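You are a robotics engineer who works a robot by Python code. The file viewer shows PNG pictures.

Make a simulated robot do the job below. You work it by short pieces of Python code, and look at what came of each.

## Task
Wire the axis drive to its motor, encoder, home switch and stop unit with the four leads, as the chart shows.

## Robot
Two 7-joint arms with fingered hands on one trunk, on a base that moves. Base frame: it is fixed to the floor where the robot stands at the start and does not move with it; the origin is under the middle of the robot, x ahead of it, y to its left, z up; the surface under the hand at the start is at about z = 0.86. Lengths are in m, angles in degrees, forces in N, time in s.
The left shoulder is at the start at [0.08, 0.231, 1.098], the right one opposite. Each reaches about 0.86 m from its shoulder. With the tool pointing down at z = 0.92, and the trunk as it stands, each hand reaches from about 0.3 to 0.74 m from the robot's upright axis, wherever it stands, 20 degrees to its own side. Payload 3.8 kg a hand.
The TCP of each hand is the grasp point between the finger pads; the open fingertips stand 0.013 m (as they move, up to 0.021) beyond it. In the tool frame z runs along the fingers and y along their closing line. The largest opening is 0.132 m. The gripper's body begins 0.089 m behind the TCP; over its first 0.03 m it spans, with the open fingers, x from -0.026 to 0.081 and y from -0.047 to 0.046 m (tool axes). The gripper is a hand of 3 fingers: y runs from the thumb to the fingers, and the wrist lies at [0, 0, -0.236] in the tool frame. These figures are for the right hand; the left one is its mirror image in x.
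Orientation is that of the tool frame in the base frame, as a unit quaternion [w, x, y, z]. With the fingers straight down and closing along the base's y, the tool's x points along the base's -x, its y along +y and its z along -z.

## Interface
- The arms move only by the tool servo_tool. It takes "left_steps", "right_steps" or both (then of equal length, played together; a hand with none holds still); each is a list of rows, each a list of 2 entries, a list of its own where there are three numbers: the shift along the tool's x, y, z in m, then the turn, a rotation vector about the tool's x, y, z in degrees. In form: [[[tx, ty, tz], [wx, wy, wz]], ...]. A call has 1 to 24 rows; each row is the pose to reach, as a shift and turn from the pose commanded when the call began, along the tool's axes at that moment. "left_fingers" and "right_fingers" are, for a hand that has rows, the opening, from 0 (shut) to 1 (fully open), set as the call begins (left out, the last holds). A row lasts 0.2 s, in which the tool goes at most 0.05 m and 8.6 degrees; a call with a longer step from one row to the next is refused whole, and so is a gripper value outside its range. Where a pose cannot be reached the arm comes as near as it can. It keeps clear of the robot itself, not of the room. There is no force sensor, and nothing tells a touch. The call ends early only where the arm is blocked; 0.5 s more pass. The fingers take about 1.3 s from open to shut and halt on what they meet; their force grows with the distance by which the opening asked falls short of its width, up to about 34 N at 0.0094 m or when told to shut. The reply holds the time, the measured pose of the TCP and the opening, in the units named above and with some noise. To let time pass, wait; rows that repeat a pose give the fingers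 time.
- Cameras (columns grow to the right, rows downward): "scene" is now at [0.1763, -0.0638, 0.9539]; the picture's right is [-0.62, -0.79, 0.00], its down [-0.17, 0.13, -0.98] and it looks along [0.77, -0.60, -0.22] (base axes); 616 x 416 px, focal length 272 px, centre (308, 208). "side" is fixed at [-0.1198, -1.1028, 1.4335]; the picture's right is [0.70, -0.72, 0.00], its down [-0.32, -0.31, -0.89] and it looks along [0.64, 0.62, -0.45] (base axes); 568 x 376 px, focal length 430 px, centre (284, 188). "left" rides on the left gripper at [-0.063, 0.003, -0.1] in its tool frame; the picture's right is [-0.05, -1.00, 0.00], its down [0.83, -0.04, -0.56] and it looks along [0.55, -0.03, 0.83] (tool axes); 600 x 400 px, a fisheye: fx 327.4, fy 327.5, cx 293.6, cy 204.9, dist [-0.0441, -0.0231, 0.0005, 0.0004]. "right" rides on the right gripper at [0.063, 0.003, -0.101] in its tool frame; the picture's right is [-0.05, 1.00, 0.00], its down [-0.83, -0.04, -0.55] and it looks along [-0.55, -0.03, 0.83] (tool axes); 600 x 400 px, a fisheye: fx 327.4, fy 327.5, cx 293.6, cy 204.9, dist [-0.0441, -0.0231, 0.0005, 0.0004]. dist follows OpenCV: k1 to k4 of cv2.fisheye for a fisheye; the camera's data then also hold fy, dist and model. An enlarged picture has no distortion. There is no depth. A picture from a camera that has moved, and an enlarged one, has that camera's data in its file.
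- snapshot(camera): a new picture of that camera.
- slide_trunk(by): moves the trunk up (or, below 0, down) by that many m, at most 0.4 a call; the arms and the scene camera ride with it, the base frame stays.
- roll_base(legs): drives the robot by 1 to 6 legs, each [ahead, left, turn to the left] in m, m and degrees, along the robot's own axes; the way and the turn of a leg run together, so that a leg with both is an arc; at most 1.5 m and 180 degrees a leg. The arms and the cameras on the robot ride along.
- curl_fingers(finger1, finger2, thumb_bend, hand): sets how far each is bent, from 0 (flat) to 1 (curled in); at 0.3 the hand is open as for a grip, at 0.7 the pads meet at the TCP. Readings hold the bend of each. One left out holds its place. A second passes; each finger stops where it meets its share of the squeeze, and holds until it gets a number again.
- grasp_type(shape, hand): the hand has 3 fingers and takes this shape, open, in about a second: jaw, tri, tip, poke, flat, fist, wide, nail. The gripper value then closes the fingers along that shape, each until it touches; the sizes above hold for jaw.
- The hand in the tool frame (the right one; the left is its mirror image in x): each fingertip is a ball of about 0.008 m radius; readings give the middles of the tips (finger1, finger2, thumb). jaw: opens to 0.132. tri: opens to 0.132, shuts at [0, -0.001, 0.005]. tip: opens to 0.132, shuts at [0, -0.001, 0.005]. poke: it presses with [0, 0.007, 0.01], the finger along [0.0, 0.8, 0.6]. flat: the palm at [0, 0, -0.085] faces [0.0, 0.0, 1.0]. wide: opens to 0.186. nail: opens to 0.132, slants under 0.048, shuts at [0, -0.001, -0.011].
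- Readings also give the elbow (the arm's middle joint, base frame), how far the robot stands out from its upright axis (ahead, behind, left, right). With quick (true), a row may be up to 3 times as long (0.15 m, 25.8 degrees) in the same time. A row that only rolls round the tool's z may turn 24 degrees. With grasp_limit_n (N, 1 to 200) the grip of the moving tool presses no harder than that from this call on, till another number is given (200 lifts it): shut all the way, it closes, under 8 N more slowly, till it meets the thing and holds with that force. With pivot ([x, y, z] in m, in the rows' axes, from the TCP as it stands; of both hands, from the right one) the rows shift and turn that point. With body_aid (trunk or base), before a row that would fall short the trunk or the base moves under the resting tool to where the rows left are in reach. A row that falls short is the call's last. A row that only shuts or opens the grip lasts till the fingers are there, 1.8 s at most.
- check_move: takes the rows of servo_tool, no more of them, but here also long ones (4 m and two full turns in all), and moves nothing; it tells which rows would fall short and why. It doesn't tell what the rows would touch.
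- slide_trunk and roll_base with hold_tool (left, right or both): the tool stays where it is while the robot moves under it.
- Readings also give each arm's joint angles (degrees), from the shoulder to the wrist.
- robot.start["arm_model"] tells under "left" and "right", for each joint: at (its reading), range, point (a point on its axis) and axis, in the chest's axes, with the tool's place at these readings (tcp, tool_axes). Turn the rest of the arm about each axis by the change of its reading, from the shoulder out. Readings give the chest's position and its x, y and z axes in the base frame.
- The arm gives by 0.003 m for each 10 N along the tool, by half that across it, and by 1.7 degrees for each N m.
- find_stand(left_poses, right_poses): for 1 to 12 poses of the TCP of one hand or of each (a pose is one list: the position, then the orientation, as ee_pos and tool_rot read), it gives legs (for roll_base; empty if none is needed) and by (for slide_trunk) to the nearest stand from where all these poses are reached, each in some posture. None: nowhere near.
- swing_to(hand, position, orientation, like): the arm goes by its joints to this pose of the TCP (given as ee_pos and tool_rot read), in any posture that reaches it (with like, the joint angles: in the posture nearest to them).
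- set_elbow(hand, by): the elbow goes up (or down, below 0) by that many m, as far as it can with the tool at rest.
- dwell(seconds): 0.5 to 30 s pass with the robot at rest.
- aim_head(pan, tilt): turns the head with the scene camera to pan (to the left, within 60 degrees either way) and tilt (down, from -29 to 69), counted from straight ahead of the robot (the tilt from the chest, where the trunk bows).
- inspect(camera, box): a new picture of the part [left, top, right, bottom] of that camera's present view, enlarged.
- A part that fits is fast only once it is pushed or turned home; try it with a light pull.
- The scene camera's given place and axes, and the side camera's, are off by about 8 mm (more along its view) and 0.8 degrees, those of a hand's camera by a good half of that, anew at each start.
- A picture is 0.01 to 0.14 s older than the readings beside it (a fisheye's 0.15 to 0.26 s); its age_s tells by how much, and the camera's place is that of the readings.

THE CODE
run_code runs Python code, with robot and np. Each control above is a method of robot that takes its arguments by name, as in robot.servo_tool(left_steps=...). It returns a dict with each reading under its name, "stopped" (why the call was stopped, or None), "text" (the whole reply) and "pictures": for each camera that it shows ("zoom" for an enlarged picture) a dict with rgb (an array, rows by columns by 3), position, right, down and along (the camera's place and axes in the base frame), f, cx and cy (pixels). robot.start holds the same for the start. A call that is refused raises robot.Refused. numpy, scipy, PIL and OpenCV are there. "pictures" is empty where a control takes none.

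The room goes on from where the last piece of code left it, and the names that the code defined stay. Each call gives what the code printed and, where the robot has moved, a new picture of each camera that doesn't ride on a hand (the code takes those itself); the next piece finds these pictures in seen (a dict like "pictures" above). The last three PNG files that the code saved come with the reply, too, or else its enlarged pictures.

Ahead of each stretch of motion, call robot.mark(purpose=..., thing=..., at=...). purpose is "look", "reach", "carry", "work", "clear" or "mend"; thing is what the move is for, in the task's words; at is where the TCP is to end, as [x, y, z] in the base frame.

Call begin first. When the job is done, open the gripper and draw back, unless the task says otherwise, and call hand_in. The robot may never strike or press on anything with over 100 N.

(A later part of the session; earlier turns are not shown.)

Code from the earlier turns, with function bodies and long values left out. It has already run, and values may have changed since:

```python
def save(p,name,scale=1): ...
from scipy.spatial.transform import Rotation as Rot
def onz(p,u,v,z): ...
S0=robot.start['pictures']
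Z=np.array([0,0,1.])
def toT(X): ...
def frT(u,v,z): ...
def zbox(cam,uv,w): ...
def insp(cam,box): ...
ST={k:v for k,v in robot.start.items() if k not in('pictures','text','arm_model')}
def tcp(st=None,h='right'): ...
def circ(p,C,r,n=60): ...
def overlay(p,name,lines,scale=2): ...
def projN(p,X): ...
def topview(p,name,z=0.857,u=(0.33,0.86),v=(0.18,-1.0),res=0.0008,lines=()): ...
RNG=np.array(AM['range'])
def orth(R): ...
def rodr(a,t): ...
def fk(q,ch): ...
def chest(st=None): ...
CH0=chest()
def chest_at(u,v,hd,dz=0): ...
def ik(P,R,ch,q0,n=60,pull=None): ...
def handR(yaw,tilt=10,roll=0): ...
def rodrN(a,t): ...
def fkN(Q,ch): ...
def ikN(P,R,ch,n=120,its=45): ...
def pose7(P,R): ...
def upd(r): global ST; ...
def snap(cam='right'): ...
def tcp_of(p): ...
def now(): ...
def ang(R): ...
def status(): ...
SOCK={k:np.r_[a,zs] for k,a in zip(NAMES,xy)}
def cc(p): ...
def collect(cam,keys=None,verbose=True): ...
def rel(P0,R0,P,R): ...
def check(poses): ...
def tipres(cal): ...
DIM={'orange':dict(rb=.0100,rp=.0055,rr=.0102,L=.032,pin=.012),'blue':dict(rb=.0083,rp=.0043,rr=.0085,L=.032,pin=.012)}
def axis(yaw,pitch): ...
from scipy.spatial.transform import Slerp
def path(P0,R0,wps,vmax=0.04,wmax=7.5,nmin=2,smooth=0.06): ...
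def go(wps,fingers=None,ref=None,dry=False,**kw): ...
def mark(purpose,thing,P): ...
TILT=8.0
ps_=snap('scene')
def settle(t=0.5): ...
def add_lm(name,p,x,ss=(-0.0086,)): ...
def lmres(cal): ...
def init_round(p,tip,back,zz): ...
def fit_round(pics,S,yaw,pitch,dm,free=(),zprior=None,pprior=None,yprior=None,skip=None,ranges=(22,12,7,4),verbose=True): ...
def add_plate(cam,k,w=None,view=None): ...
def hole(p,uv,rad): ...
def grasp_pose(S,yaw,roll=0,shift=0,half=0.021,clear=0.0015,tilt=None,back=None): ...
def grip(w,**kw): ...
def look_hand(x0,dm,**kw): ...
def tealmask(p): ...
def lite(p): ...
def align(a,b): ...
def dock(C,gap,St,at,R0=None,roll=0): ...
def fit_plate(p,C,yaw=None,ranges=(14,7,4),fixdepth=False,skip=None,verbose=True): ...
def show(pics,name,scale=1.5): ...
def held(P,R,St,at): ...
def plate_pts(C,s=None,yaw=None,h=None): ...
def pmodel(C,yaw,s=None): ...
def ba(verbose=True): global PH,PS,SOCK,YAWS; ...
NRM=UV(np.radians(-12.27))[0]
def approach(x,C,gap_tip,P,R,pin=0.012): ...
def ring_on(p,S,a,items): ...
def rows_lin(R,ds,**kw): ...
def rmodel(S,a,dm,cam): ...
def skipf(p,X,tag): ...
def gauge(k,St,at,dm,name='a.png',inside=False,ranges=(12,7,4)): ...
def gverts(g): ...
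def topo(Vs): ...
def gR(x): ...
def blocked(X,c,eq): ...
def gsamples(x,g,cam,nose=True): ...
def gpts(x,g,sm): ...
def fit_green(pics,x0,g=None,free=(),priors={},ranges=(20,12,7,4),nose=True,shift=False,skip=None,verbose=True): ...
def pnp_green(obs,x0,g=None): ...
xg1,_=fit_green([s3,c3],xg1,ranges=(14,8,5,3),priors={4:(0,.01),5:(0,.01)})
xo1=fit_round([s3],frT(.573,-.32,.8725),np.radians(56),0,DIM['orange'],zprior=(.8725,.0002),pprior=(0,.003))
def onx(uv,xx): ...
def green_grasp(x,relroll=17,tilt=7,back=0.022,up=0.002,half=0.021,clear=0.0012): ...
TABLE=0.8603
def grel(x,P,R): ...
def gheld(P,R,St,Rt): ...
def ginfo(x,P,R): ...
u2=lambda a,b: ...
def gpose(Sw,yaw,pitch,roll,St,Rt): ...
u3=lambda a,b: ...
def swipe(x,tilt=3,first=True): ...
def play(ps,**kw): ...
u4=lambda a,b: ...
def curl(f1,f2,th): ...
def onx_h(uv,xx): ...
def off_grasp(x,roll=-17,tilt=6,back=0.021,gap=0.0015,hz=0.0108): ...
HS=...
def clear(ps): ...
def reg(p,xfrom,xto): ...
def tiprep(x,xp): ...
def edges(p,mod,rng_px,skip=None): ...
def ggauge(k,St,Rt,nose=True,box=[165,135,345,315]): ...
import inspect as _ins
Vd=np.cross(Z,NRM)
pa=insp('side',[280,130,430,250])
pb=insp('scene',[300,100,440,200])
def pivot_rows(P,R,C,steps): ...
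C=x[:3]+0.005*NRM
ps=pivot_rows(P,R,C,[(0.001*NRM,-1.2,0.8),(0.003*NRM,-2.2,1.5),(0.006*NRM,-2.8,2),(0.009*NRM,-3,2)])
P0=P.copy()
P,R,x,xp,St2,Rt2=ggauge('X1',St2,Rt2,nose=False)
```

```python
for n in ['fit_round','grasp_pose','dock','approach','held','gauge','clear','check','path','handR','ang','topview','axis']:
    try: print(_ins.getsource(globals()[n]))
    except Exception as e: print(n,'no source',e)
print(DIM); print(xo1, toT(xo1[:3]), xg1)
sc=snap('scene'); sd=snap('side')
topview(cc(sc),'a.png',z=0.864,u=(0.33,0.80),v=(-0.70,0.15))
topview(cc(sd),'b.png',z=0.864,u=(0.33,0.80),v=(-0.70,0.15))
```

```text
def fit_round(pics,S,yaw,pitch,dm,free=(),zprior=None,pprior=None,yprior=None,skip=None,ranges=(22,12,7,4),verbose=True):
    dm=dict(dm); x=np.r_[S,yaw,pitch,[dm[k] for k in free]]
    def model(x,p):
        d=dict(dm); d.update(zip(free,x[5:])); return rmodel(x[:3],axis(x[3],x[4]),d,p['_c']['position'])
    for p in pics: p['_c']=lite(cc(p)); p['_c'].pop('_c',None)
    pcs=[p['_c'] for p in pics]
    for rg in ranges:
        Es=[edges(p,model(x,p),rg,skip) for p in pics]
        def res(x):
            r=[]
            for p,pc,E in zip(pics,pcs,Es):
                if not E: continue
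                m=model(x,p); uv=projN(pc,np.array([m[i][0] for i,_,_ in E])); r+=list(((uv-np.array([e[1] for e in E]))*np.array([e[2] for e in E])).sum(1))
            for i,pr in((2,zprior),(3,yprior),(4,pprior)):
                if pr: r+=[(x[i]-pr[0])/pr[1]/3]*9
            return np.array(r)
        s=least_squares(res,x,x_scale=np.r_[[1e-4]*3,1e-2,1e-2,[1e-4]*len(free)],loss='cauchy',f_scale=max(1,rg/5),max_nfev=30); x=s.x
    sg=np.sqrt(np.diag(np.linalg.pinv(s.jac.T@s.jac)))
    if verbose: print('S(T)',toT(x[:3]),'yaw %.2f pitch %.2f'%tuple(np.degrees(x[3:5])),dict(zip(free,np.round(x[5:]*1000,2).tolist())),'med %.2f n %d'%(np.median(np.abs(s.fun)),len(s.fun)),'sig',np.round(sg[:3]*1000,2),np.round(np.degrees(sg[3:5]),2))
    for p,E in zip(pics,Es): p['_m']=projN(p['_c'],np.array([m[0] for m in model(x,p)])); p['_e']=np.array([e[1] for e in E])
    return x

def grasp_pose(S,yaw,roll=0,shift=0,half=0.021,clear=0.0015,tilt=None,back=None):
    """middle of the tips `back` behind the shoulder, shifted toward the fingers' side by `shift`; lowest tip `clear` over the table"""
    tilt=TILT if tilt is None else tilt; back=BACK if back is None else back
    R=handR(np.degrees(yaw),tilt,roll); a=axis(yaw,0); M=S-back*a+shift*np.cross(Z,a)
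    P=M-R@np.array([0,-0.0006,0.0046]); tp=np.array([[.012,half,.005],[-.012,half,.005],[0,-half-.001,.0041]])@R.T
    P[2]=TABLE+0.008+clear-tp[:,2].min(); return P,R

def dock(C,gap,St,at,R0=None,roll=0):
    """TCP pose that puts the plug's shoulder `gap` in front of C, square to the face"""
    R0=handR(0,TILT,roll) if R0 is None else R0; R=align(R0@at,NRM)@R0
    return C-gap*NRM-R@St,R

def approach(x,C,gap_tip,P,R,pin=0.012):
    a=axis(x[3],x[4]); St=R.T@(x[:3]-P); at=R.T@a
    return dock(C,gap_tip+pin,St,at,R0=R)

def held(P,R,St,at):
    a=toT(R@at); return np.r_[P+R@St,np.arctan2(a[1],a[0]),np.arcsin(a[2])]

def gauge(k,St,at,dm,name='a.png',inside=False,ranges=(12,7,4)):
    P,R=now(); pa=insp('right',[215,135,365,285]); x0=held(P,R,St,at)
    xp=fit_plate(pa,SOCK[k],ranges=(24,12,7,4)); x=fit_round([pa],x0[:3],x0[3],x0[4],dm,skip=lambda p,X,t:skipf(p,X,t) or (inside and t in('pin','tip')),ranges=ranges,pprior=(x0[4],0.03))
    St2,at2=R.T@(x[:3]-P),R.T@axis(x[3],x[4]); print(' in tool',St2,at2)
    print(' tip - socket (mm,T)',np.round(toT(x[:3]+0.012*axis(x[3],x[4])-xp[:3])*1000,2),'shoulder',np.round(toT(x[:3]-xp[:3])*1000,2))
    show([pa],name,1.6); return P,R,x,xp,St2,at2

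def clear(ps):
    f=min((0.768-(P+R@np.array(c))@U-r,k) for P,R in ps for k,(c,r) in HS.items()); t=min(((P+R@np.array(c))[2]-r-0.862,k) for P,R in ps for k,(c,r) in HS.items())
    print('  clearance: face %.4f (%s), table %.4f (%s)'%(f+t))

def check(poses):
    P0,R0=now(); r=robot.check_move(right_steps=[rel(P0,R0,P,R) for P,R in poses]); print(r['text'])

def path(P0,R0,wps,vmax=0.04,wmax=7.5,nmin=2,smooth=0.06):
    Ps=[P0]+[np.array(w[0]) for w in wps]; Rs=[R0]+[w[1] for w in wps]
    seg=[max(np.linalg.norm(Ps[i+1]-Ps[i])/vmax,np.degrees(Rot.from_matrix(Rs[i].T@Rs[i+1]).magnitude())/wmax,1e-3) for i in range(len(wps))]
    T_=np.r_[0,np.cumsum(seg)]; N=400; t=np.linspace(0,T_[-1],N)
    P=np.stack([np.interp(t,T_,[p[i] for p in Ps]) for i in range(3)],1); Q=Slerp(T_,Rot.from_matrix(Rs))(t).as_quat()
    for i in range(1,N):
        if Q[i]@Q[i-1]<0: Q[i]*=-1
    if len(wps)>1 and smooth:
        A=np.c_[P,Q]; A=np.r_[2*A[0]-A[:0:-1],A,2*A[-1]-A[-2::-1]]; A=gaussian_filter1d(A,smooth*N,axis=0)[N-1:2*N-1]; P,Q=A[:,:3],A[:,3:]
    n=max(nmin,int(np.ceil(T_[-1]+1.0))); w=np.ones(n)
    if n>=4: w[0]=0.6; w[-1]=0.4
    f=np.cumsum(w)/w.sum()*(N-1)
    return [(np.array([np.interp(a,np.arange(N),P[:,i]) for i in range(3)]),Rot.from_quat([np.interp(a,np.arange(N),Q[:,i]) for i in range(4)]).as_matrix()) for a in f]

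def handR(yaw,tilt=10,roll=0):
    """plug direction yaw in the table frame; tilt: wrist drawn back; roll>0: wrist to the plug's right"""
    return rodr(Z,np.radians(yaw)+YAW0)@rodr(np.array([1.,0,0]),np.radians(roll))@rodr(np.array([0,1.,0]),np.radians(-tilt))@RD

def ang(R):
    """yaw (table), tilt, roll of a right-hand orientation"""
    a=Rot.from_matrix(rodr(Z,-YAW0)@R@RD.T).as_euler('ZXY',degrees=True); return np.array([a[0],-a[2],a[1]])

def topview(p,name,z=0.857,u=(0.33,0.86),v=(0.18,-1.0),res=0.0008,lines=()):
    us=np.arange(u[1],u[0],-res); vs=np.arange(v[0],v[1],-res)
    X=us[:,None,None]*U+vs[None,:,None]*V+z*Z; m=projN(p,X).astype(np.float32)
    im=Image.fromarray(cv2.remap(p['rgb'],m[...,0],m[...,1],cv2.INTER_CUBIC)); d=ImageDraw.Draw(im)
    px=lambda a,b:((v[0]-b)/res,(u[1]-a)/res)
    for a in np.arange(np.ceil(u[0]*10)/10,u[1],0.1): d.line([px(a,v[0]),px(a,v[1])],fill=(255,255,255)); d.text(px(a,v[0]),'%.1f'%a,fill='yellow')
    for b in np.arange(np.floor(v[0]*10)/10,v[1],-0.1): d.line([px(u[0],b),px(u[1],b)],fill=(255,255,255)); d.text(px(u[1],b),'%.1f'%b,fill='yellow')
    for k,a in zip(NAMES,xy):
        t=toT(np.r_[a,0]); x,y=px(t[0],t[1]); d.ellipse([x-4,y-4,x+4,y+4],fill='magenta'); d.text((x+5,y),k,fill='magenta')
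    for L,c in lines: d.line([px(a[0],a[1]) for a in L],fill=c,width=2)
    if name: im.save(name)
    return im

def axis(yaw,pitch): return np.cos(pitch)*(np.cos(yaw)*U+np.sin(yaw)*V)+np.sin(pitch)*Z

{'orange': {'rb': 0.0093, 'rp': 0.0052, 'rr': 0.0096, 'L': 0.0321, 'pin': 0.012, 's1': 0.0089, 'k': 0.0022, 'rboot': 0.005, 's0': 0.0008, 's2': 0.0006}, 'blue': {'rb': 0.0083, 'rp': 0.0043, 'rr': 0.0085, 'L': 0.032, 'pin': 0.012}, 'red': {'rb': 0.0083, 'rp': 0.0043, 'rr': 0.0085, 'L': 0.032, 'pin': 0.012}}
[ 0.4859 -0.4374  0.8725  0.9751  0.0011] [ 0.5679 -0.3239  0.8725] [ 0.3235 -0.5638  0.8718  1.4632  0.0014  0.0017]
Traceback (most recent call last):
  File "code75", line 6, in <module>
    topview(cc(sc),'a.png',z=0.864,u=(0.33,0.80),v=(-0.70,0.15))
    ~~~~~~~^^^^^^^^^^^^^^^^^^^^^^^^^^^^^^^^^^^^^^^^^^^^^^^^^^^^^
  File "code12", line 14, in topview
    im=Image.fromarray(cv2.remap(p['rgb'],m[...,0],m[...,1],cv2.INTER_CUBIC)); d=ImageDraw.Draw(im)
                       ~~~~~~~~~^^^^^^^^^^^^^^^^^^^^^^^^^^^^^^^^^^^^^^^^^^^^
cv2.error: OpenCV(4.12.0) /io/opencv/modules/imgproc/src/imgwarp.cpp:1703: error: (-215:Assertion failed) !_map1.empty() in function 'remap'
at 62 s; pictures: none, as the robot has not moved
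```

```python
topview(cc(sd),'b.png',z=0.864,u=(0.33,0.80),v=(0.15,-0.70))
topview(cc(sc),'a.png',z=0.864,u=(0.33,0.80),v=(0.15,-0.70))
pc=insp('scene',zbox('scene',projN(cc(sc),xo1[:3]-0.012*axis(xo1[3],0)),80))
xo=fit_round([pc],xo1[:3],xo1[3],0,DIM['orange'],zprior=(0.8725,0.0005),pprior=(0,0.01),skip=skipf,ranges=(30,14,7,4))
show([pc],'c.png',1.5); print(HS)
```

```text
S(T) [ 0.5618 -0.3188  0.8722] yaw 80.38 pitch -0.04 {} med 0.27 n 62 sig [1.09 2.   0.45] [2.31 0.54]
{'thumb knuckle': ((0, -0.051, -0.047), 0.0135), 'thumb hub': ((0, -0.035, -0.017), 0.012), 'f knuckle': ((-0.012, 0.037, -0.044), 0.013), 'f hub': ((-0.012, 0.018, -0.016), 0.011), 'palm t': ((0, -0.025, -0.108), 0.027), 'palm f': ((0, 0.025, -0.108), 0.027), 'ring': ((0, 0, -0.17), 0.034), 'wrist': ((0, 0, -0.236), 0.04), 'cam': ((0.07, 0.003, -0.108), 0.018)}
at 62 s; pictures: b.png, a.png, c.png
```

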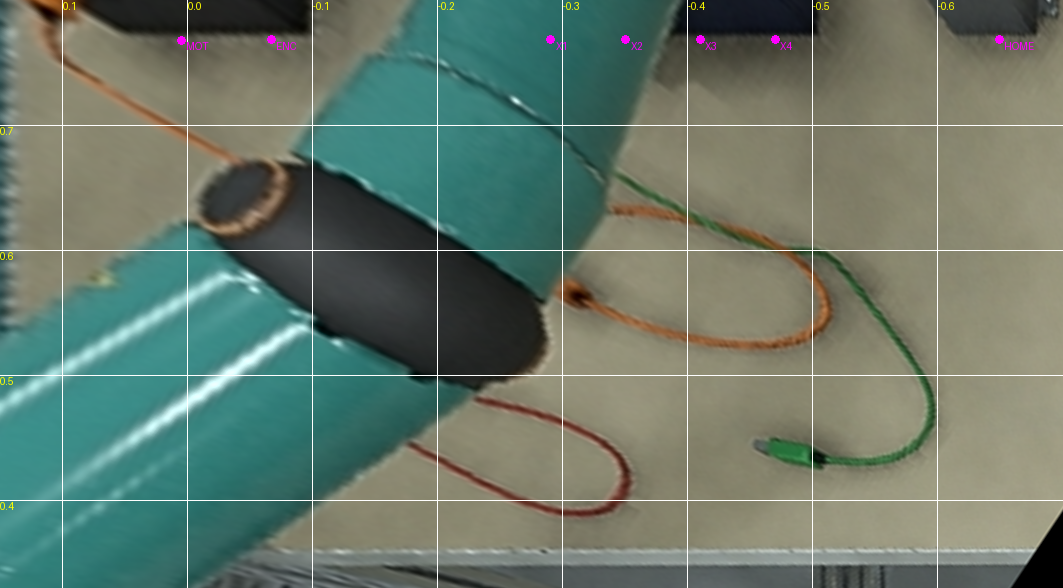

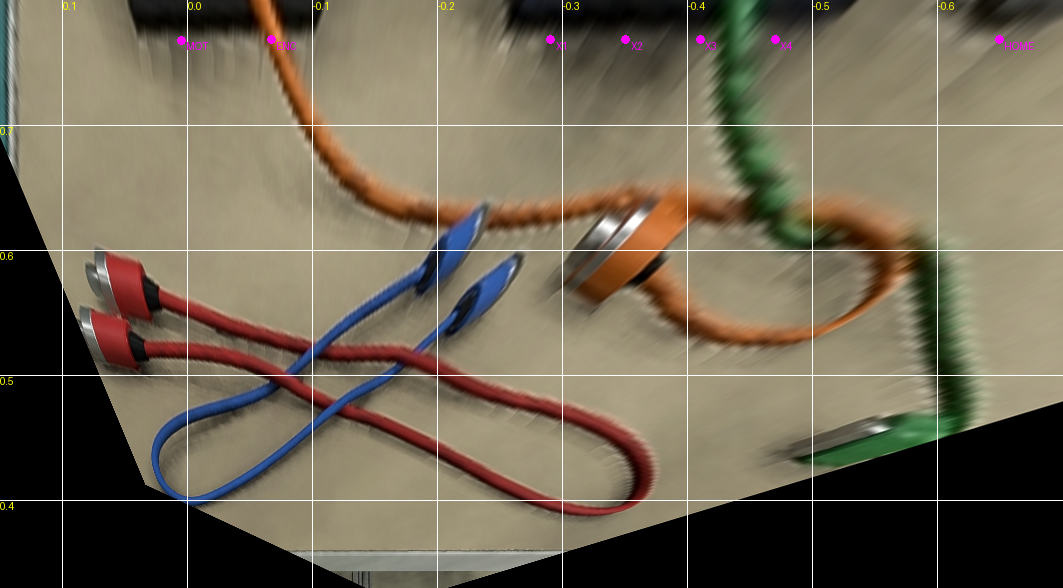

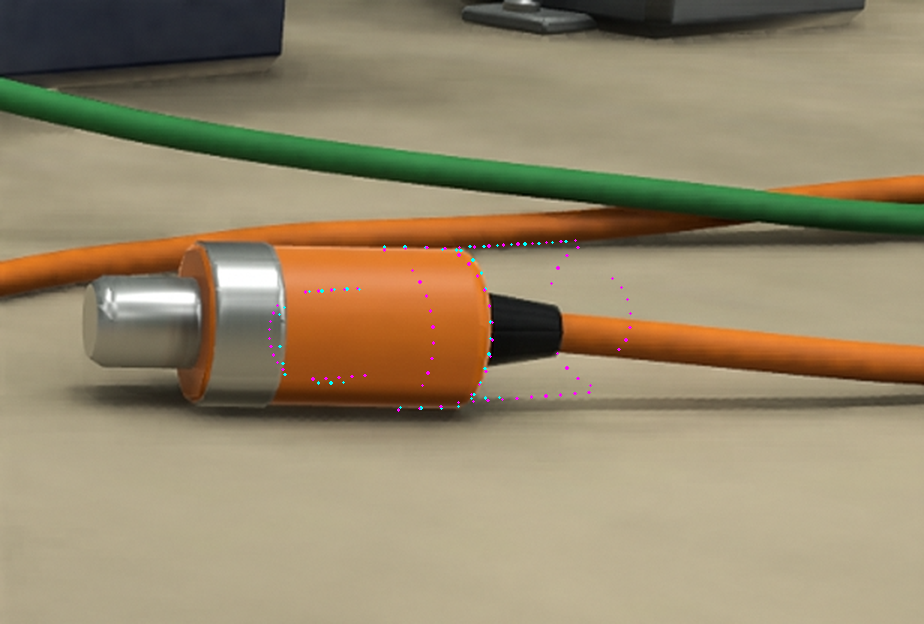

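```python
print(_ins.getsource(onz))
S0=onz(cc(pc),np.array([200,322])/1.5,0.8725); print(toT(S0))
xo=fit_round([pc],S0,np.radians(70),0,DIM['orange'],zprior=(0.8725,0.0005),pprior=(0,0.01),skip=skipf,ranges=(14,7,4))
show([pc],'c.png',1.5)
ps_=insp('side',zbox('side',projN(cc(sd),xo[:3]-0.025*axis(xo[3],0)),70)); save(ps_,'a.png',1.5)
print(projN(cc(ps_),xo[:3]-0.032*axis(xo[3],0))*1.5,projN(cc(ps_),xo[:3]-0.044*axis(xo[3],0))*1.5)
```

```text
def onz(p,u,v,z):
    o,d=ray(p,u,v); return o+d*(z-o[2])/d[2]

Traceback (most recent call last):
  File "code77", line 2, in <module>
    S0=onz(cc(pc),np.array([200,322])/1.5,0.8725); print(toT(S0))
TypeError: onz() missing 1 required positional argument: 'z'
at 62 s; pictures: none, as the robot has not moved
```

```python
S0=onz(cc(pc),200/1.5,322/1.5,0.8725); print(toT(S0))
xo=fit_round([pc],S0,np.radians(70),0,DIM['orange'],zprior=(0.8725,0.0005),pprior=(0,0.01),skip=skipf,ranges=(14,7,4))
show([pc],'c.png',1.5)
ps_=insp('side',zbox('side',projN(cc(sd),xo[:3]-0.025*axis(xo[3],0)),70)); save(ps_,'a.png',1.5)
print(projN(cc(ps_),xo[:3]-0.032*axis(xo[3],0))*1.5,projN(cc(ps_),xo[:3]-0.044*axis(xo[3],0))*1.5)
```

```text
[ 0.573  -0.302   0.8725]
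S(T) [ 0.5702 -0.2977  0.8732] yaw 57.92 pitch -0.67 {} med 0.32 n 71 sig [0.71 1.02 0.29] [0.81 0.25]
[429.3238 303.4305] [427.1486 336.4174]
at 62 s; pictures: c.png, a.png
```

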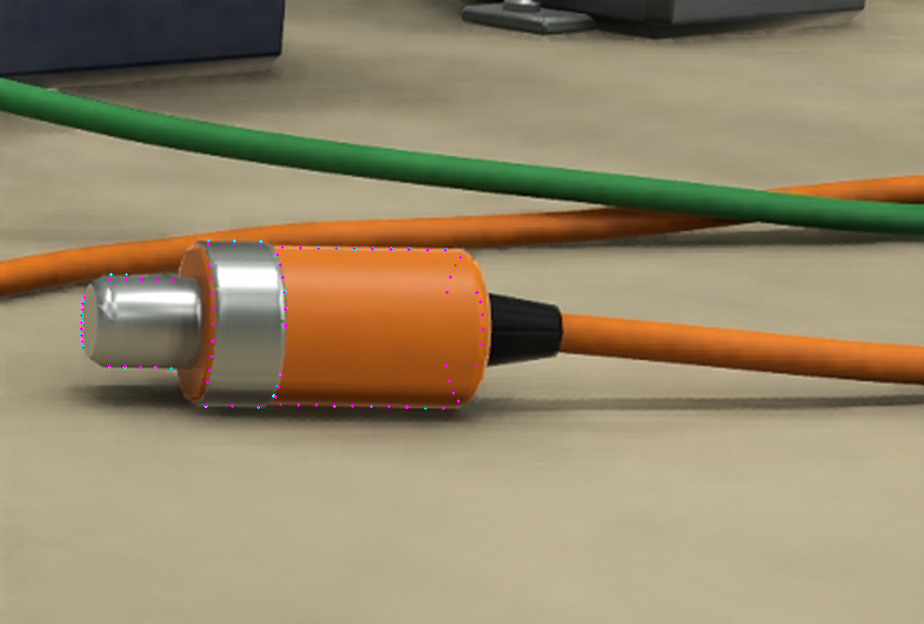

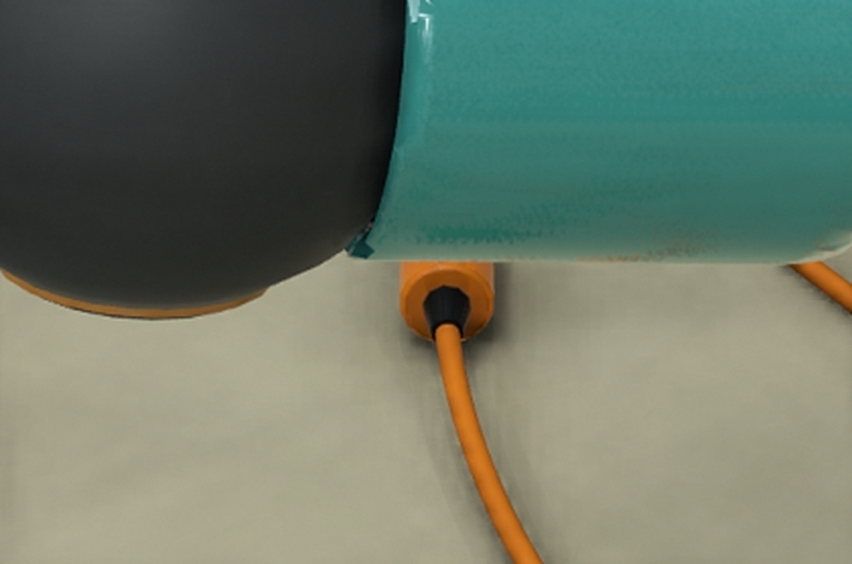

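```python
print([ (j['at'],j['range']) for j in robot.start['arm_model']['right']['joints']] if 'joints' in robot.start['arm_model']['right'] else robot.start['arm_model']['right'])
print({k:ST[k] for k in ST if k not in('text','pictures')})
pb=insp('scene',[300,200,390,255]); save(pb,'a.png',1.6)
pw=insp('scene',[215,225,365,295]); save(pw,'b.png',1.8)
pr=insp('scene',[0,240,120,320]); save(pr,'c.png',1.6)
```

```text
{'at': [46.06, 143.41, -16.21, 87.96, -40.67, 98.78, 88.71], 'range': [[-66.0, 170.0], [-23.0, 147.0], [-147.0, 147.0], [2.0, 144.0], [-164.0, 164.0], [-115.0, 115.0], [-172.0, 172.0]], 'point': [[0.02, -0.1739, 0.0], [0.0347, -0.2411, 0.006], [-0.0065, -0.3039, 0.0669], [-0.078, -0.4505, 0.2257], [-0.014, -0.4718, 0.2991], [0.1505, -0.4764, 0.4169], [0.1753, -0.4764, 0.3679]], 'axis': [[0.0, -0.9553, 0.2955], [-0.6939, -0.2128, -0.6879], [-0.4255, -0.6496, 0.6301], [-0.3642, 0.7603, 0.5379], [0.8128, -0.0225, 0.5821], [0.0201, 0.9997, 0.0106], [0.4513, 0.0004, -0.8924]], 'slides': [False, False, False, False, False, False, False], 'tcp': [0.2571, -0.4763, 0.206], 'tool_axes': [[-0.8924, 0.0002, -0.4513], [0.0, 1.0, 0.0005], [0.4513, 0.0004, -0.8924]]}
{'stopped': None, 'clock': 62.0, 'left_ee_pos': [0.399, -0.0732, 1.2702], 'left_tool_rot': [-0.001, 0.0, 1.0, 0.0], 'left_gripper_width': 0.1318, 'left_shape': 'jaw', 'left_bend': [0.3, 0.3, 0.3], 'left_fingertips': [[-0.0114, 0.074, 0.0056], [0.0122, 0.0738, 0.005], [0.0005, -0.0752, 0.004]], 'left_joint angles': [169.6, 34.7, -73.2, 68.8, -40.0, 115.5, -2.9], 'left_elbow': [0.3647, 0.1849, 1.3568], 'right_ee_pos': [0.6683, -0.4443, 0.9236], 'right_tool_rot': [0.119, 0.119, 0.794, 0.584], 'right_gripper_width': 0.0136, 'right_shape': 'fingers', 'right_bend': [0.77, 0.77, 0.63], 'right_fingertips': [[0.0117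, -0.0016, -0.0056], [-0.0122, -0.0033, -0.0069], [-0.0008, -0.0248, 0.0062]], 'right_joint angles': [63.6, 86.5, -46.8, 55.8, -10.0, 81.6, 77.5], 'right_elbow': [0.3142, -0.5579, 1.0474], 'trunk travel left (down, up)': [-0.375, 0.107], 'robot x, y, heading': [0.0936, -0.0235, 0.1], 'stands out': [0.591, 0.28, 0.29, 0.69], 'chest position': [0.1392, -0.022, 1.0725], 'chest axes': [[0.8911, 0.0005, -0.4537], [-0.0004, 1.0, 0.0003], [0.4537, -0.0001, 0.8911]], 'head pan, tilt': [-38.0, 12.4], "right joints allow a turn about the tool's z of": [100.0, -270.0]}
at 62 s; pictures: a.png, b.png, c.png
```

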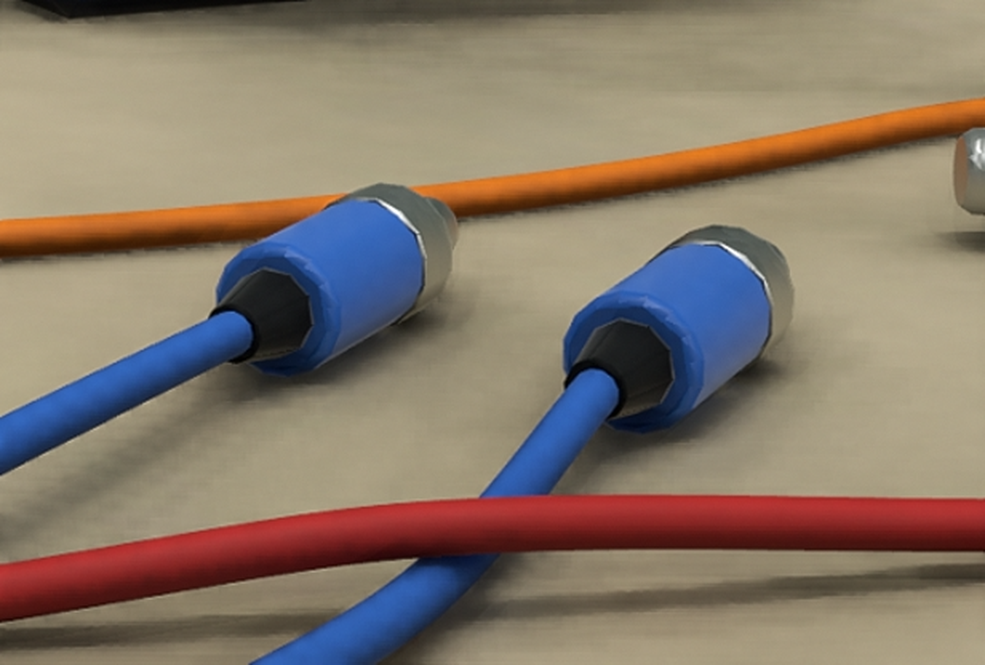

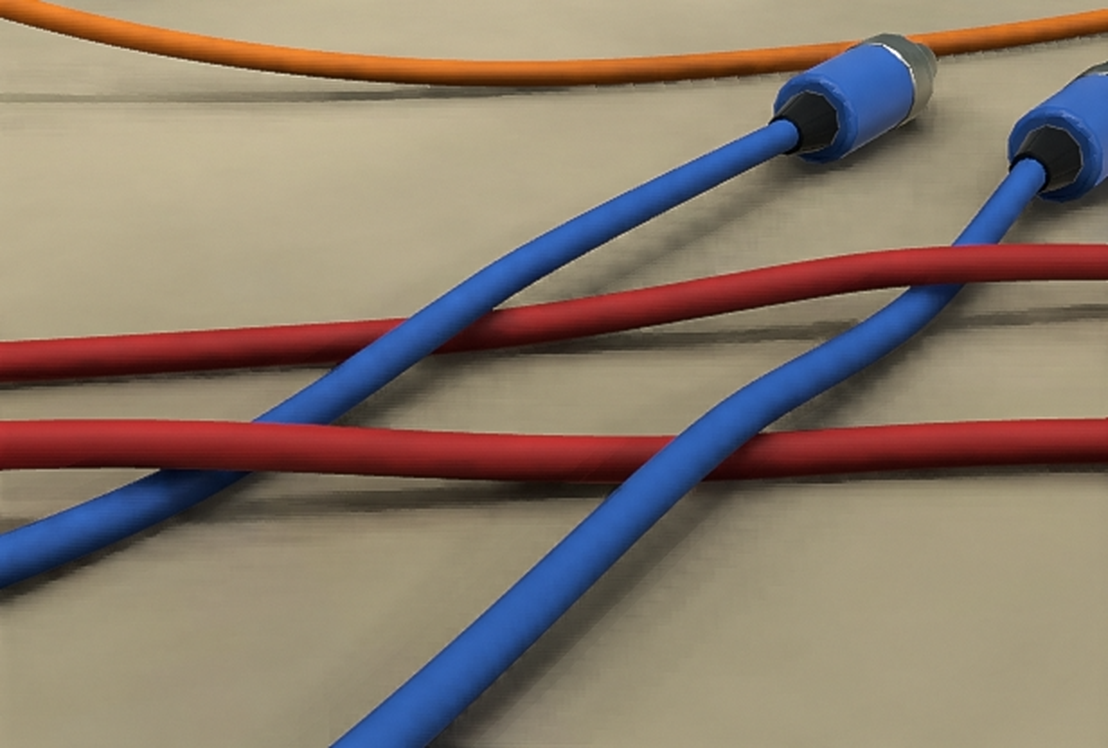

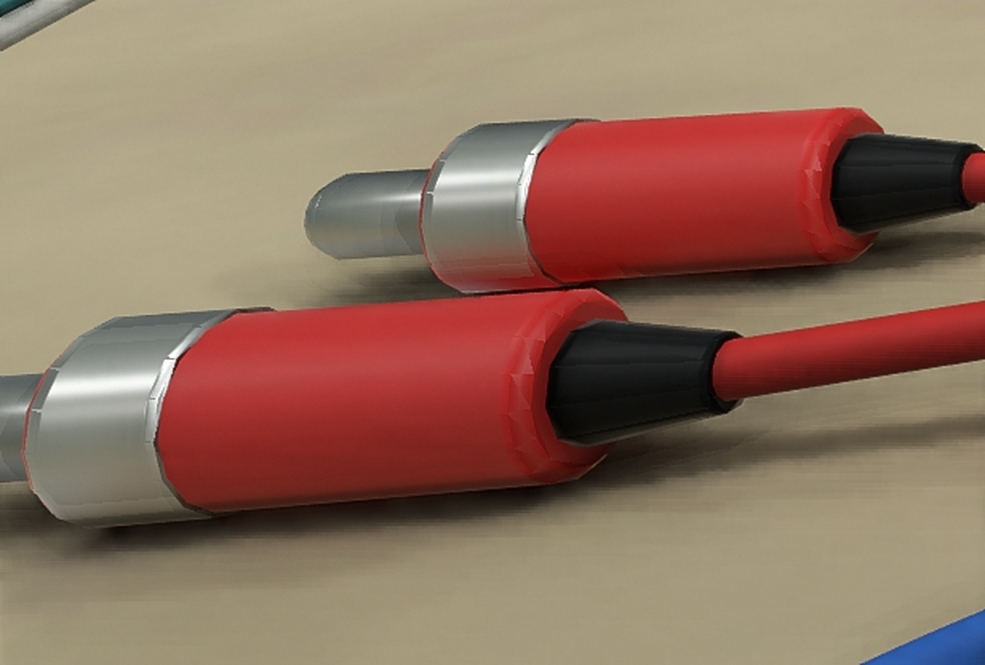

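```python
for k in('blue','red'): DIM[k].update(rboot=.005,s0=.0008,s1=.0089,L=.0321,k=0.0022,s2=.0006)
zb=0.8715
XB=[]
for px in ((262,310),(622,362)):
    B=onz(cc(pb),px[0]/1.6,px[1]/1.6,zb); S0=B+0.036*axis(np.radians(-55),0)
    XB.append(fit_round([pb],S0,np.radians(-55),0,DIM['blue'],zprior=(zb,0.0005),pprior=(0,0.02),skip=skipf,ranges=(25,14,7,4))); show([pb],'a.png' if len(XB)==1 else 'b.png',1.4)
XR=[]
for px in ((455,208),(75,420)):
    S0=onz(cc(pr),px[0]/1.6,px[1]/1.6,zb)
    XR.append(fit_round([pr],S0,np.radians(75),0,DIM['red'],zprior=(zb,0.0005),pprior=(0,0.02),skip=skipf,ranges=(25,14,7,4)))
show([pr],'c.png',1.4)
print(CH0, chest(), RNG)
```

```text
S(T) [ 0.6074 -0.2236  0.8631] yaw -57.32 pitch 1.58 {} med 0.58 n 87 sig [1.97 1.93 0.66] [0.32 0.25]
S(T) [ 0.5772 -0.2528  0.8616] yaw -56.58 pitch 2.40 {} med 0.70 n 98 sig [1.24 1.53 0.5 ] [0.23 0.25]
S(T) [0.5589 0.061  0.8681] yaw 77.77 pitch 1.20 {} med 1.11 n 86 sig [0.88 0.13 0.28] [0.4  0.25]
S(T) [0.5289 0.0771 0.8646] yaw 84.59 pitch 3.65 {} med 1.45 n 78 sig [0.61 0.16 0.24] [0.51 0.3 ]
(array([0.0411, 0.0002, 1.0738]), array([[ 0.8929,  0.    ,  0.4503],
       [ 0.    ,  1.    ,  0.    ],
       [-0.4503,  0.    ,  0.8929]])) (array([ 0.1392, -0.022 ,  1.0725]), array([[ 0.8911, -0.0004,  0.4537],
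       [ 0.0005,  1.    , -0.0001],
       [-0.4537,  0.0003,  0.8911]])) [[ -66.  170.]
 [ -23.  147.]
 [-147.  147.]
 [   2.  144.]
 [-164.  164.]
 [-115.  115.]
 [-172.  172.]]
at 62 s; pictures: a.png, b.png, c.png
```

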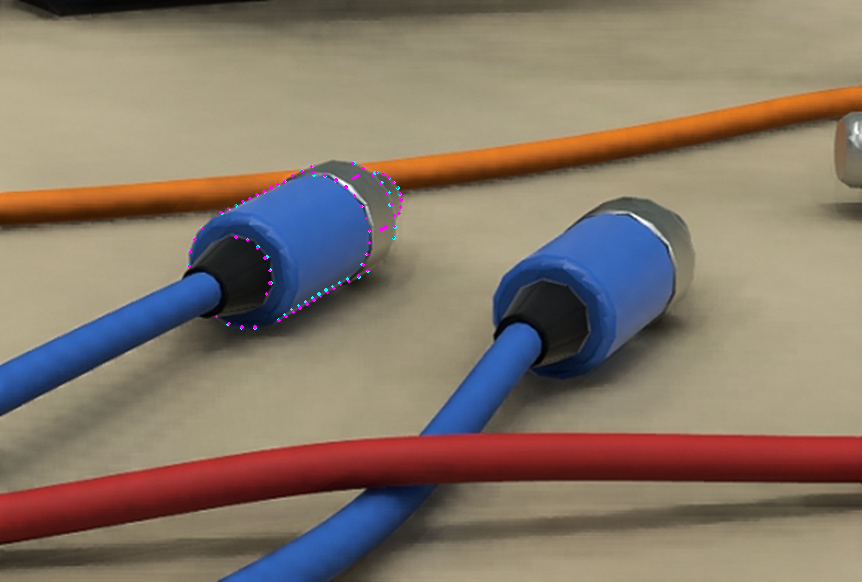

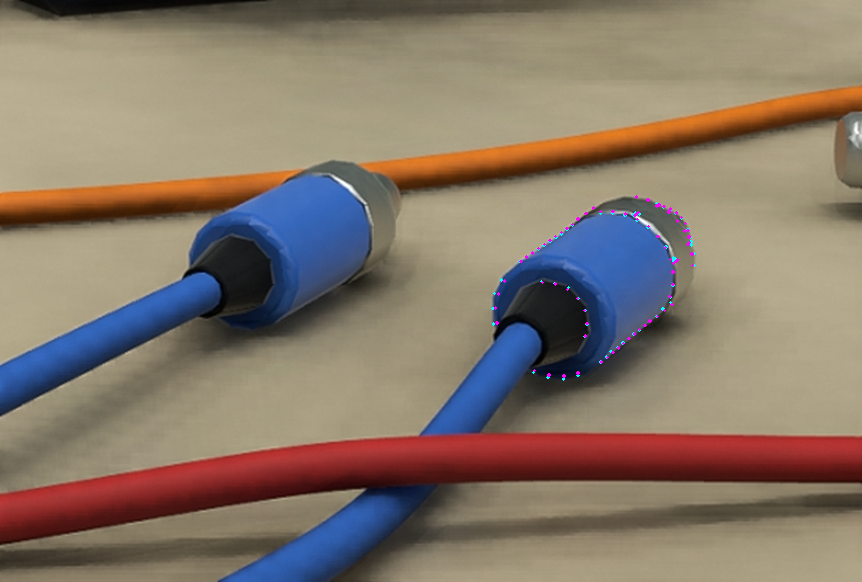

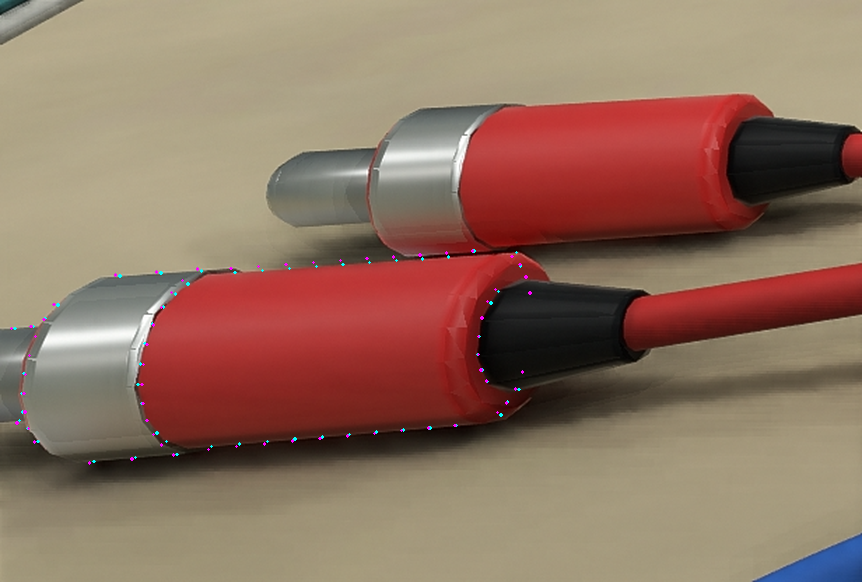

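```python
zb=0.871
XB=[];XR=[]
for px in ((262,310),(622,362)):
    B=onz(cc(pb),px[0]/1.6,px[1]/1.6,zb); S0=B+0.036*axis(np.radians(-57),0)
    XB.append(fit_round([pb],S0,np.radians(-57),0,DIM['blue'],free=('rb','rr','rboot'),zprior=(zb,0.00005),pprior=(0,0.02),skip=skipf,ranges=(25,14,7,4)))
for px,yw in (((455,208),77),((75,420),83)):
    S0=onz(cc(pr),px[0]/1.6,px[1]/1.6,zb)
    XR.append(fit_round([pr],S0,np.radians(yw),0,DIM['red'],free=('rb','rr','rp','L','s1'),zprior=(zb,0.00005),pprior=(0,0.02),skip=skipf,ranges=(25,14,7,4)))
    show([pr],'b.png' if len(XR)==1 else 'c.png',1.4)
def rep(P,R,ch,flip=False):
    Q,mg,pts=ikN(P,R,ch,n=80,its=40)
    if not flip: k=Q[:,5]>0; Q,mg,pts=Q[k],mg[k],pts[k]
    if not len(Q): return 'none'
    i=mg.argmax(); return 'mg %.0f q %s j7 range %.0f..%.0f'%(mg[i],np.round(Q[i]).astype(int).tolist(),Q[:,6].min(),Q[:,6].max())
for yw in (0,-20,-30,-40,-50,-57):
    Pg,Rg=grasp_pose(XB[1][:3],np.radians(yw)); print(yw,rep(Pg,Rg,chest()))
```

```text
S(T) [ 0.5809 -0.2071  0.871 ] yaw -54.64 pitch -0.19 {'rb': 7.34, 'rr': 7.86, 'rboot': 6.65} med 0.35 n 87 sig [0.29 0.27 0.05] [0.25 0.25]
S(T) [ 0.5485 -0.2303  0.871 ] yaw -54.73 pitch 0.01 {'rb': 7.37, 'rr': 7.79, 'rboot': 4.76} med 0.23 n 97 sig [0.18 0.25 0.05] [0.19 0.19]
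S(T) [0.5511 0.0583 0.871 ] yaw 74.88 pitch -0.18 {'rb': 7.36, 'rr': 7.81, 'rp': 3.93, 'L': 32.52, 's1': 9.19} med 0.12 n 96 sig [0.19 0.06 0.05] [0.47 0.2 ]
S(T) [0.5129 0.0688 0.871 ] yaw 74.79 pitch -0.81 {'rb': 7.04, 'rr': 7.63, 'rp': 3.9, 'L': 32.98, 's1': 9.34} med 0.52 n 78 sig [0.28 0.15 0.05] [0.76 0.37]
0 mg 6 q [21, 134, -1, 138, -73, 51, 156] j7 range 11..162
-20 mg 0 q [170, 1, 147, 140, 81, 44, 37] j7 range 37..37
-30 mg 6 q [-60, 118, 89, 133, -87, 80, -165] j7 range -172..50
-40 mg 6 q [76, 95, -40, 138, -88, 93, -152] j7 range -165..63
-50 mg 7 q [77, 92, -40, 137, -88, 96, -141] j7 range -155..77
-57 mg 8 q [67, 84, -25, 135, -90, 107, -134] j7 range -149..86
at 62 s; pictures: b.png, c.png
```

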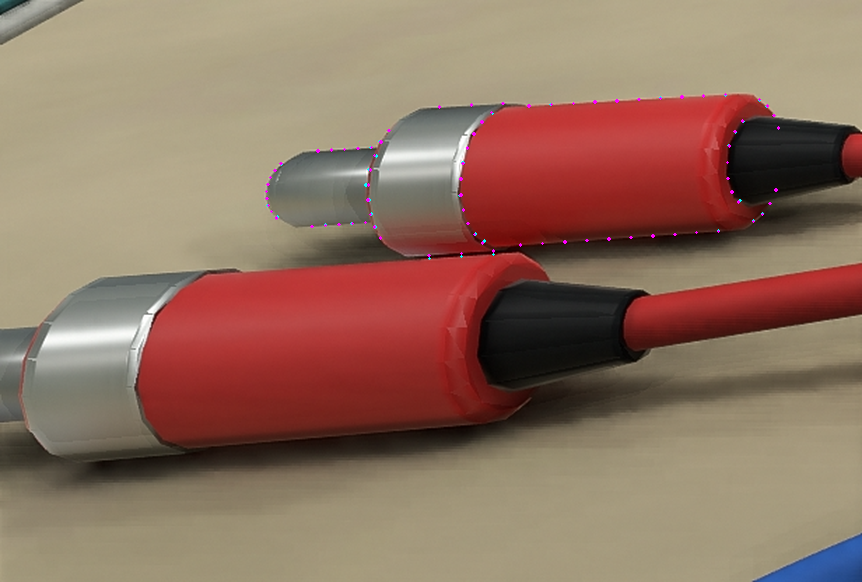

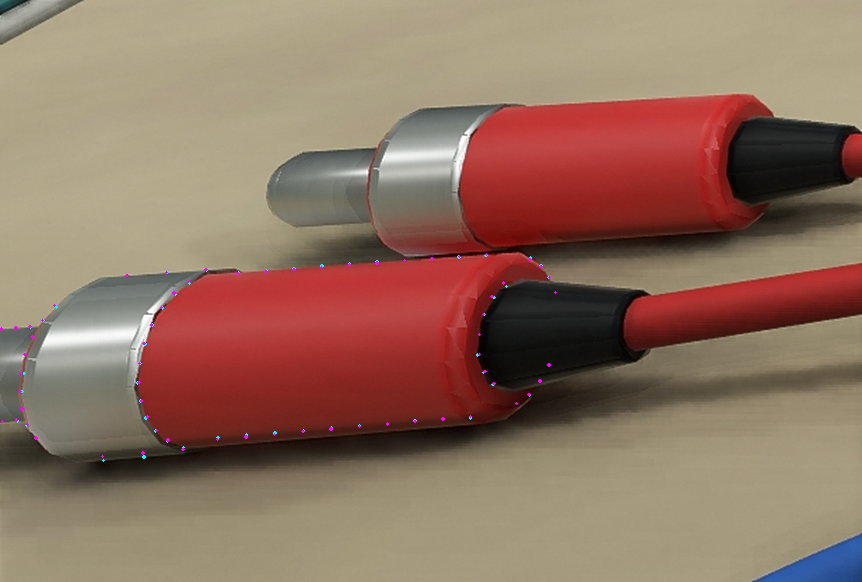

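```python
for k in('blue','red'): DIM[k].update(rb=.0074,rr=.0078,rp=.00395,rboot=.0048,L=.0322,s1=.009)
BACK=0.0215
P,R=now()
So=frT(0.573,-0.301,0.8715); yo=np.radians(58)
Pg,Rg=grasp_pose(So,yo)
Pa=Pg+0.045*Z
def slerpR(R0,R1,f): return Slerp([0,1],Rot.from_matrix([R0,R1]))(f).as_matrix()
wps=[(P-0.030*Vd-0.012*NRM+0.002*Z,R),(P-0.042*Vd-0.035*NRM+0.05*Z,slerpR(R,Rg,0.12)),(frT(0.62,-0.33,0.975),slerpR(R,Rg,0.62)),(Pa,Rg)]
ps=go(wps,dry=True,vmax=0.035,wmax=7.5,smooth=0.04)
for p,r in ps: print(np.round(toT(p),3),np.round(ang(r)),'thumb',np.round(toT(p+r@np.array([0,-0.032,0.005])),3))
clear(ps)
```

```text
15 every row is in reach
right fingertips at the last pose, as now bent (base frame): [[0.468, -0.443, 0.925], [0.486, -0.426, 0.929], [0.494, -0.449, 0.915]]
[ 0.74  -0.307  0.928] [ 3. 10. 72.] thumb [ 0.742 -0.312  0.896]
[ 0.727 -0.324  0.945] [ 9. 14. 70.] thumb [ 0.73  -0.331  0.913]
[ 0.714 -0.331  0.967] [16. 18. 65.] thumb [ 0.718 -0.34   0.936]
[ 0.699 -0.333  0.974] [21. 20. 59.] thumb [ 0.706 -0.344  0.944]
[ 0.685 -0.332  0.974] [26. 21. 53.] thumb [ 0.693 -0.345  0.946]
[ 0.671 -0.332  0.975] [30. 21. 47.] thumb [ 0.681 -0.347  0.948]
[ 0.656 -0.331  0.975] [33. 21. 41.] thumb [ 0.669 -0.348  0.95 ]
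[ 0.642 -0.331  0.975] [37. 20. 36.] thumb [ 0.657 -0.348  0.952]
[ 0.627 -0.33   0.974] [40. 19. 30.] thumb [ 0.645 -0.349  0.954]
[ 0.614 -0.329  0.969] [43. 18. 24.] thumb [ 0.634 -0.348  0.952]
[ 0.602 -0.327  0.959] [46. 16. 18.] thumb [ 0.624 -0.346  0.944]
[ 0.59  -0.325  0.948] [50. 14. 13.] thumb [ 0.614 -0.343  0.936]
[ 0.578 -0.322  0.937] [53. 12.  7.] thumb [ 0.603 -0.34   0.928]
[ 0.566 -0.32   0.926] [57.  9.  2.] thumb [ 0.593 -0.337  0.92 ]
[ 0.561 -0.319  0.921] [58.  8.  0.] thumb [ 0.588 -0.336  0.916]
  clearance: face 0.0070 (f hub), table 0.0174 (thumb knuckle)
at 62 s; pictures: scene, side
```

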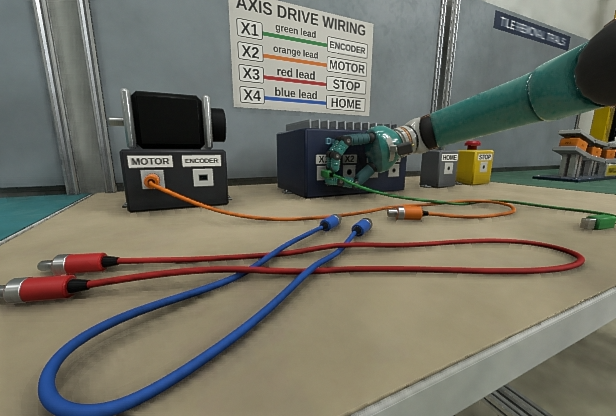

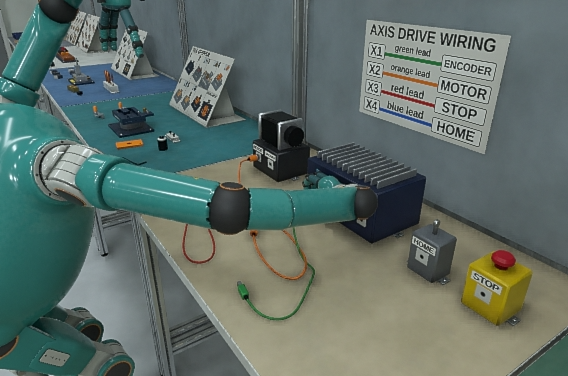

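```python
mark('clear','green plug in X1',wps[0][0])
P,R=grip(0.34)
mark('reach','orange plug for X2',Pg)
go(wps,vmax=0.035,wmax=7.5,smooth=0.04)
P,R=settle()
pa=insp('right',zbox('right',projN(cc(snap('right')),So-0.012*axis(yo,0)),170))
save(pa,'a.png',1.5); print(projN(cc(pa),So)*1.5,projN(cc(pa),So-0.032*axis(yo,0))*1.5)
```

```text
t 63.3 tcp(T) [ 0.7444 -0.2903  0.923 ] yaw/tilt/roll [ 2.07  9.05 73.  ] w 0.0442 q [63.3, 86.6, -46.8, 56.2, -9.9, 81.8, 77.5] elbow [ 0.4234 -0.4776  1.0465]
  tips [[0.0119, 0.0295, 0.0046], [-0.0116, 0.0287, 0.0053], [-0.0002, -0.0319, 0.0042]] [0.58, 0.58, 0.56]
t 66.7 tcp(T) [ 0.5609 -0.3205  0.9227] yaw/tilt/roll [58.02  8.21 -0.33] w 0.0444 q [64.9, 127.1, -44.7, 122.7, -61.1, 64.8, 65.3] elbow [ 0.2881 -0.4918  1.2335]
  off target (mm, T) [ 0.16 -1.08  1.23] deg [-0.08 -0.38  0.02] tips [[0.0121, 0.0302, 0.0049], [-0.0119, 0.0311, 0.0048], [-0.0002, -0.0319, 0.0042]]
t 67.2 tcp(T) [ 0.5608 -0.3205  0.9228] yaw/tilt/roll [57.98  8.23 -0.2 ] w 0.0444 q [64.9, 127.1, -44.7, 122.6, -61.0, 64.9, 65.2] elbow [ 0.2881 -0.4918  1.2335]
  tips [[0.0121, 0.0302, 0.0049], [-0.0119, 0.0311, 0.0048], [-0.0002, -0.0319, 0.0042]] [0.57, 0.56, 0.56]
[459.6294 580.7063] [442.1467 308.6911]
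at 67 s; pictures: scene, side, a.png
```

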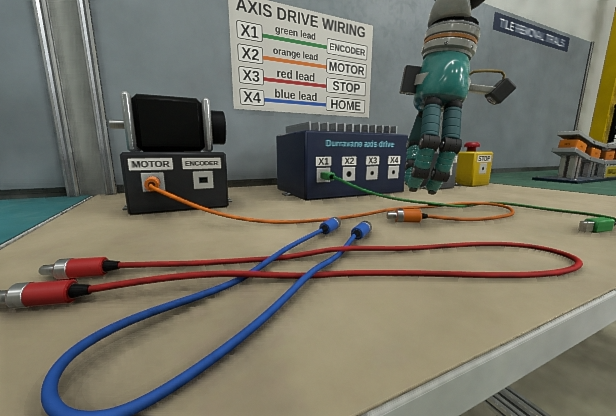

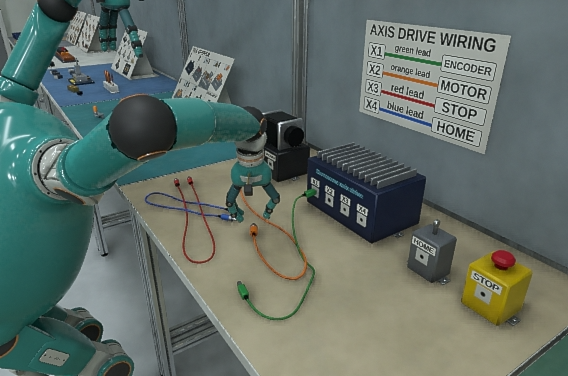

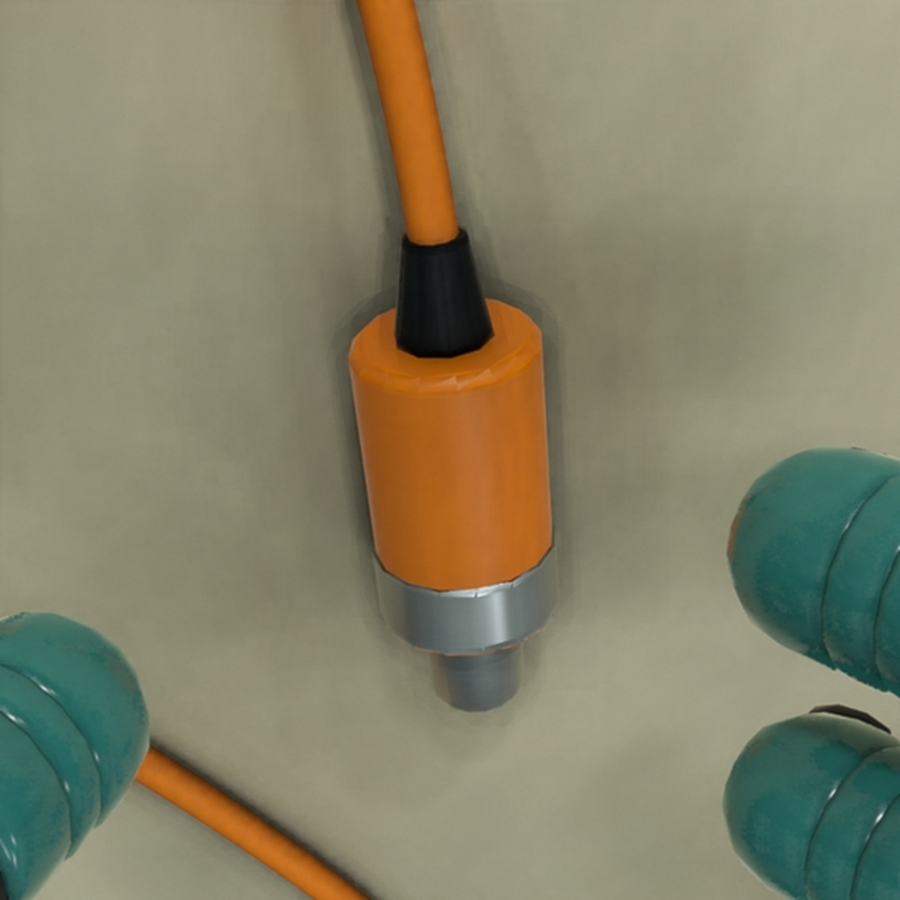

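```python
x=fit_round([pa],So,yo,0,DIM['orange'],pprior=(0,0.01),skip=skipf,ranges=(25,12,7,4)); show([pa],'a.png',1.3)
x_=fit_round([pa],x[:3],x[3],0,DIM['orange'],zprior=(TABLE+0.0096,0.0002),pprior=(0,0.01),skip=skipf,ranges=(7,4))
Pg,Rg=grasp_pose(x[:3],x[3],half=0.022); print(toT(Pg),TABLE,TILT,BACK)
St=Rg.T@(x[:3]-Pg); at=Rg.T@axis(x[3],0); print(St,at)
Pd,Rd=dock(SOCK['X2']+np.array([0,0,-0.002]),0,St,at); clear([(Pd,Rd)]); check([(Pg,Rg),(Pg+0.05*Z,Rg),(Pd-0.03*NRM,Rd),(Pd+0.005*NRM,Rd)])
```

```text
S(T) [ 0.5728 -0.2995  0.8743] yaw 59.68 pitch 0.18 {} med 0.17 n 87 sig [0.15 0.14 0.25] [0.21 0.25]
S(T) [ 0.5728 -0.2994  0.8742] yaw 59.73 pitch 0.22 {} med 0.26 n 97 sig [0.15 0.14 0.25] [0.21 0.25]
[ 0.5611 -0.3183  0.8764] 0.8603 8.0 0.0215
[-0.0216 -0.0006  0.0051] [-0.9903 -0.      0.1392]
  clearance: face 0.0014 (f hub), table 0.0558 (thumb hub)
every row is in reach
right fingertips at the last pose, as now bent (base frame): [[0.654, -0.47, 0.904], [0.677, -0.475, 0.908], [0.652, -0.533, 0.907]]
at 67 s; pictures: scene, side, a.png
```

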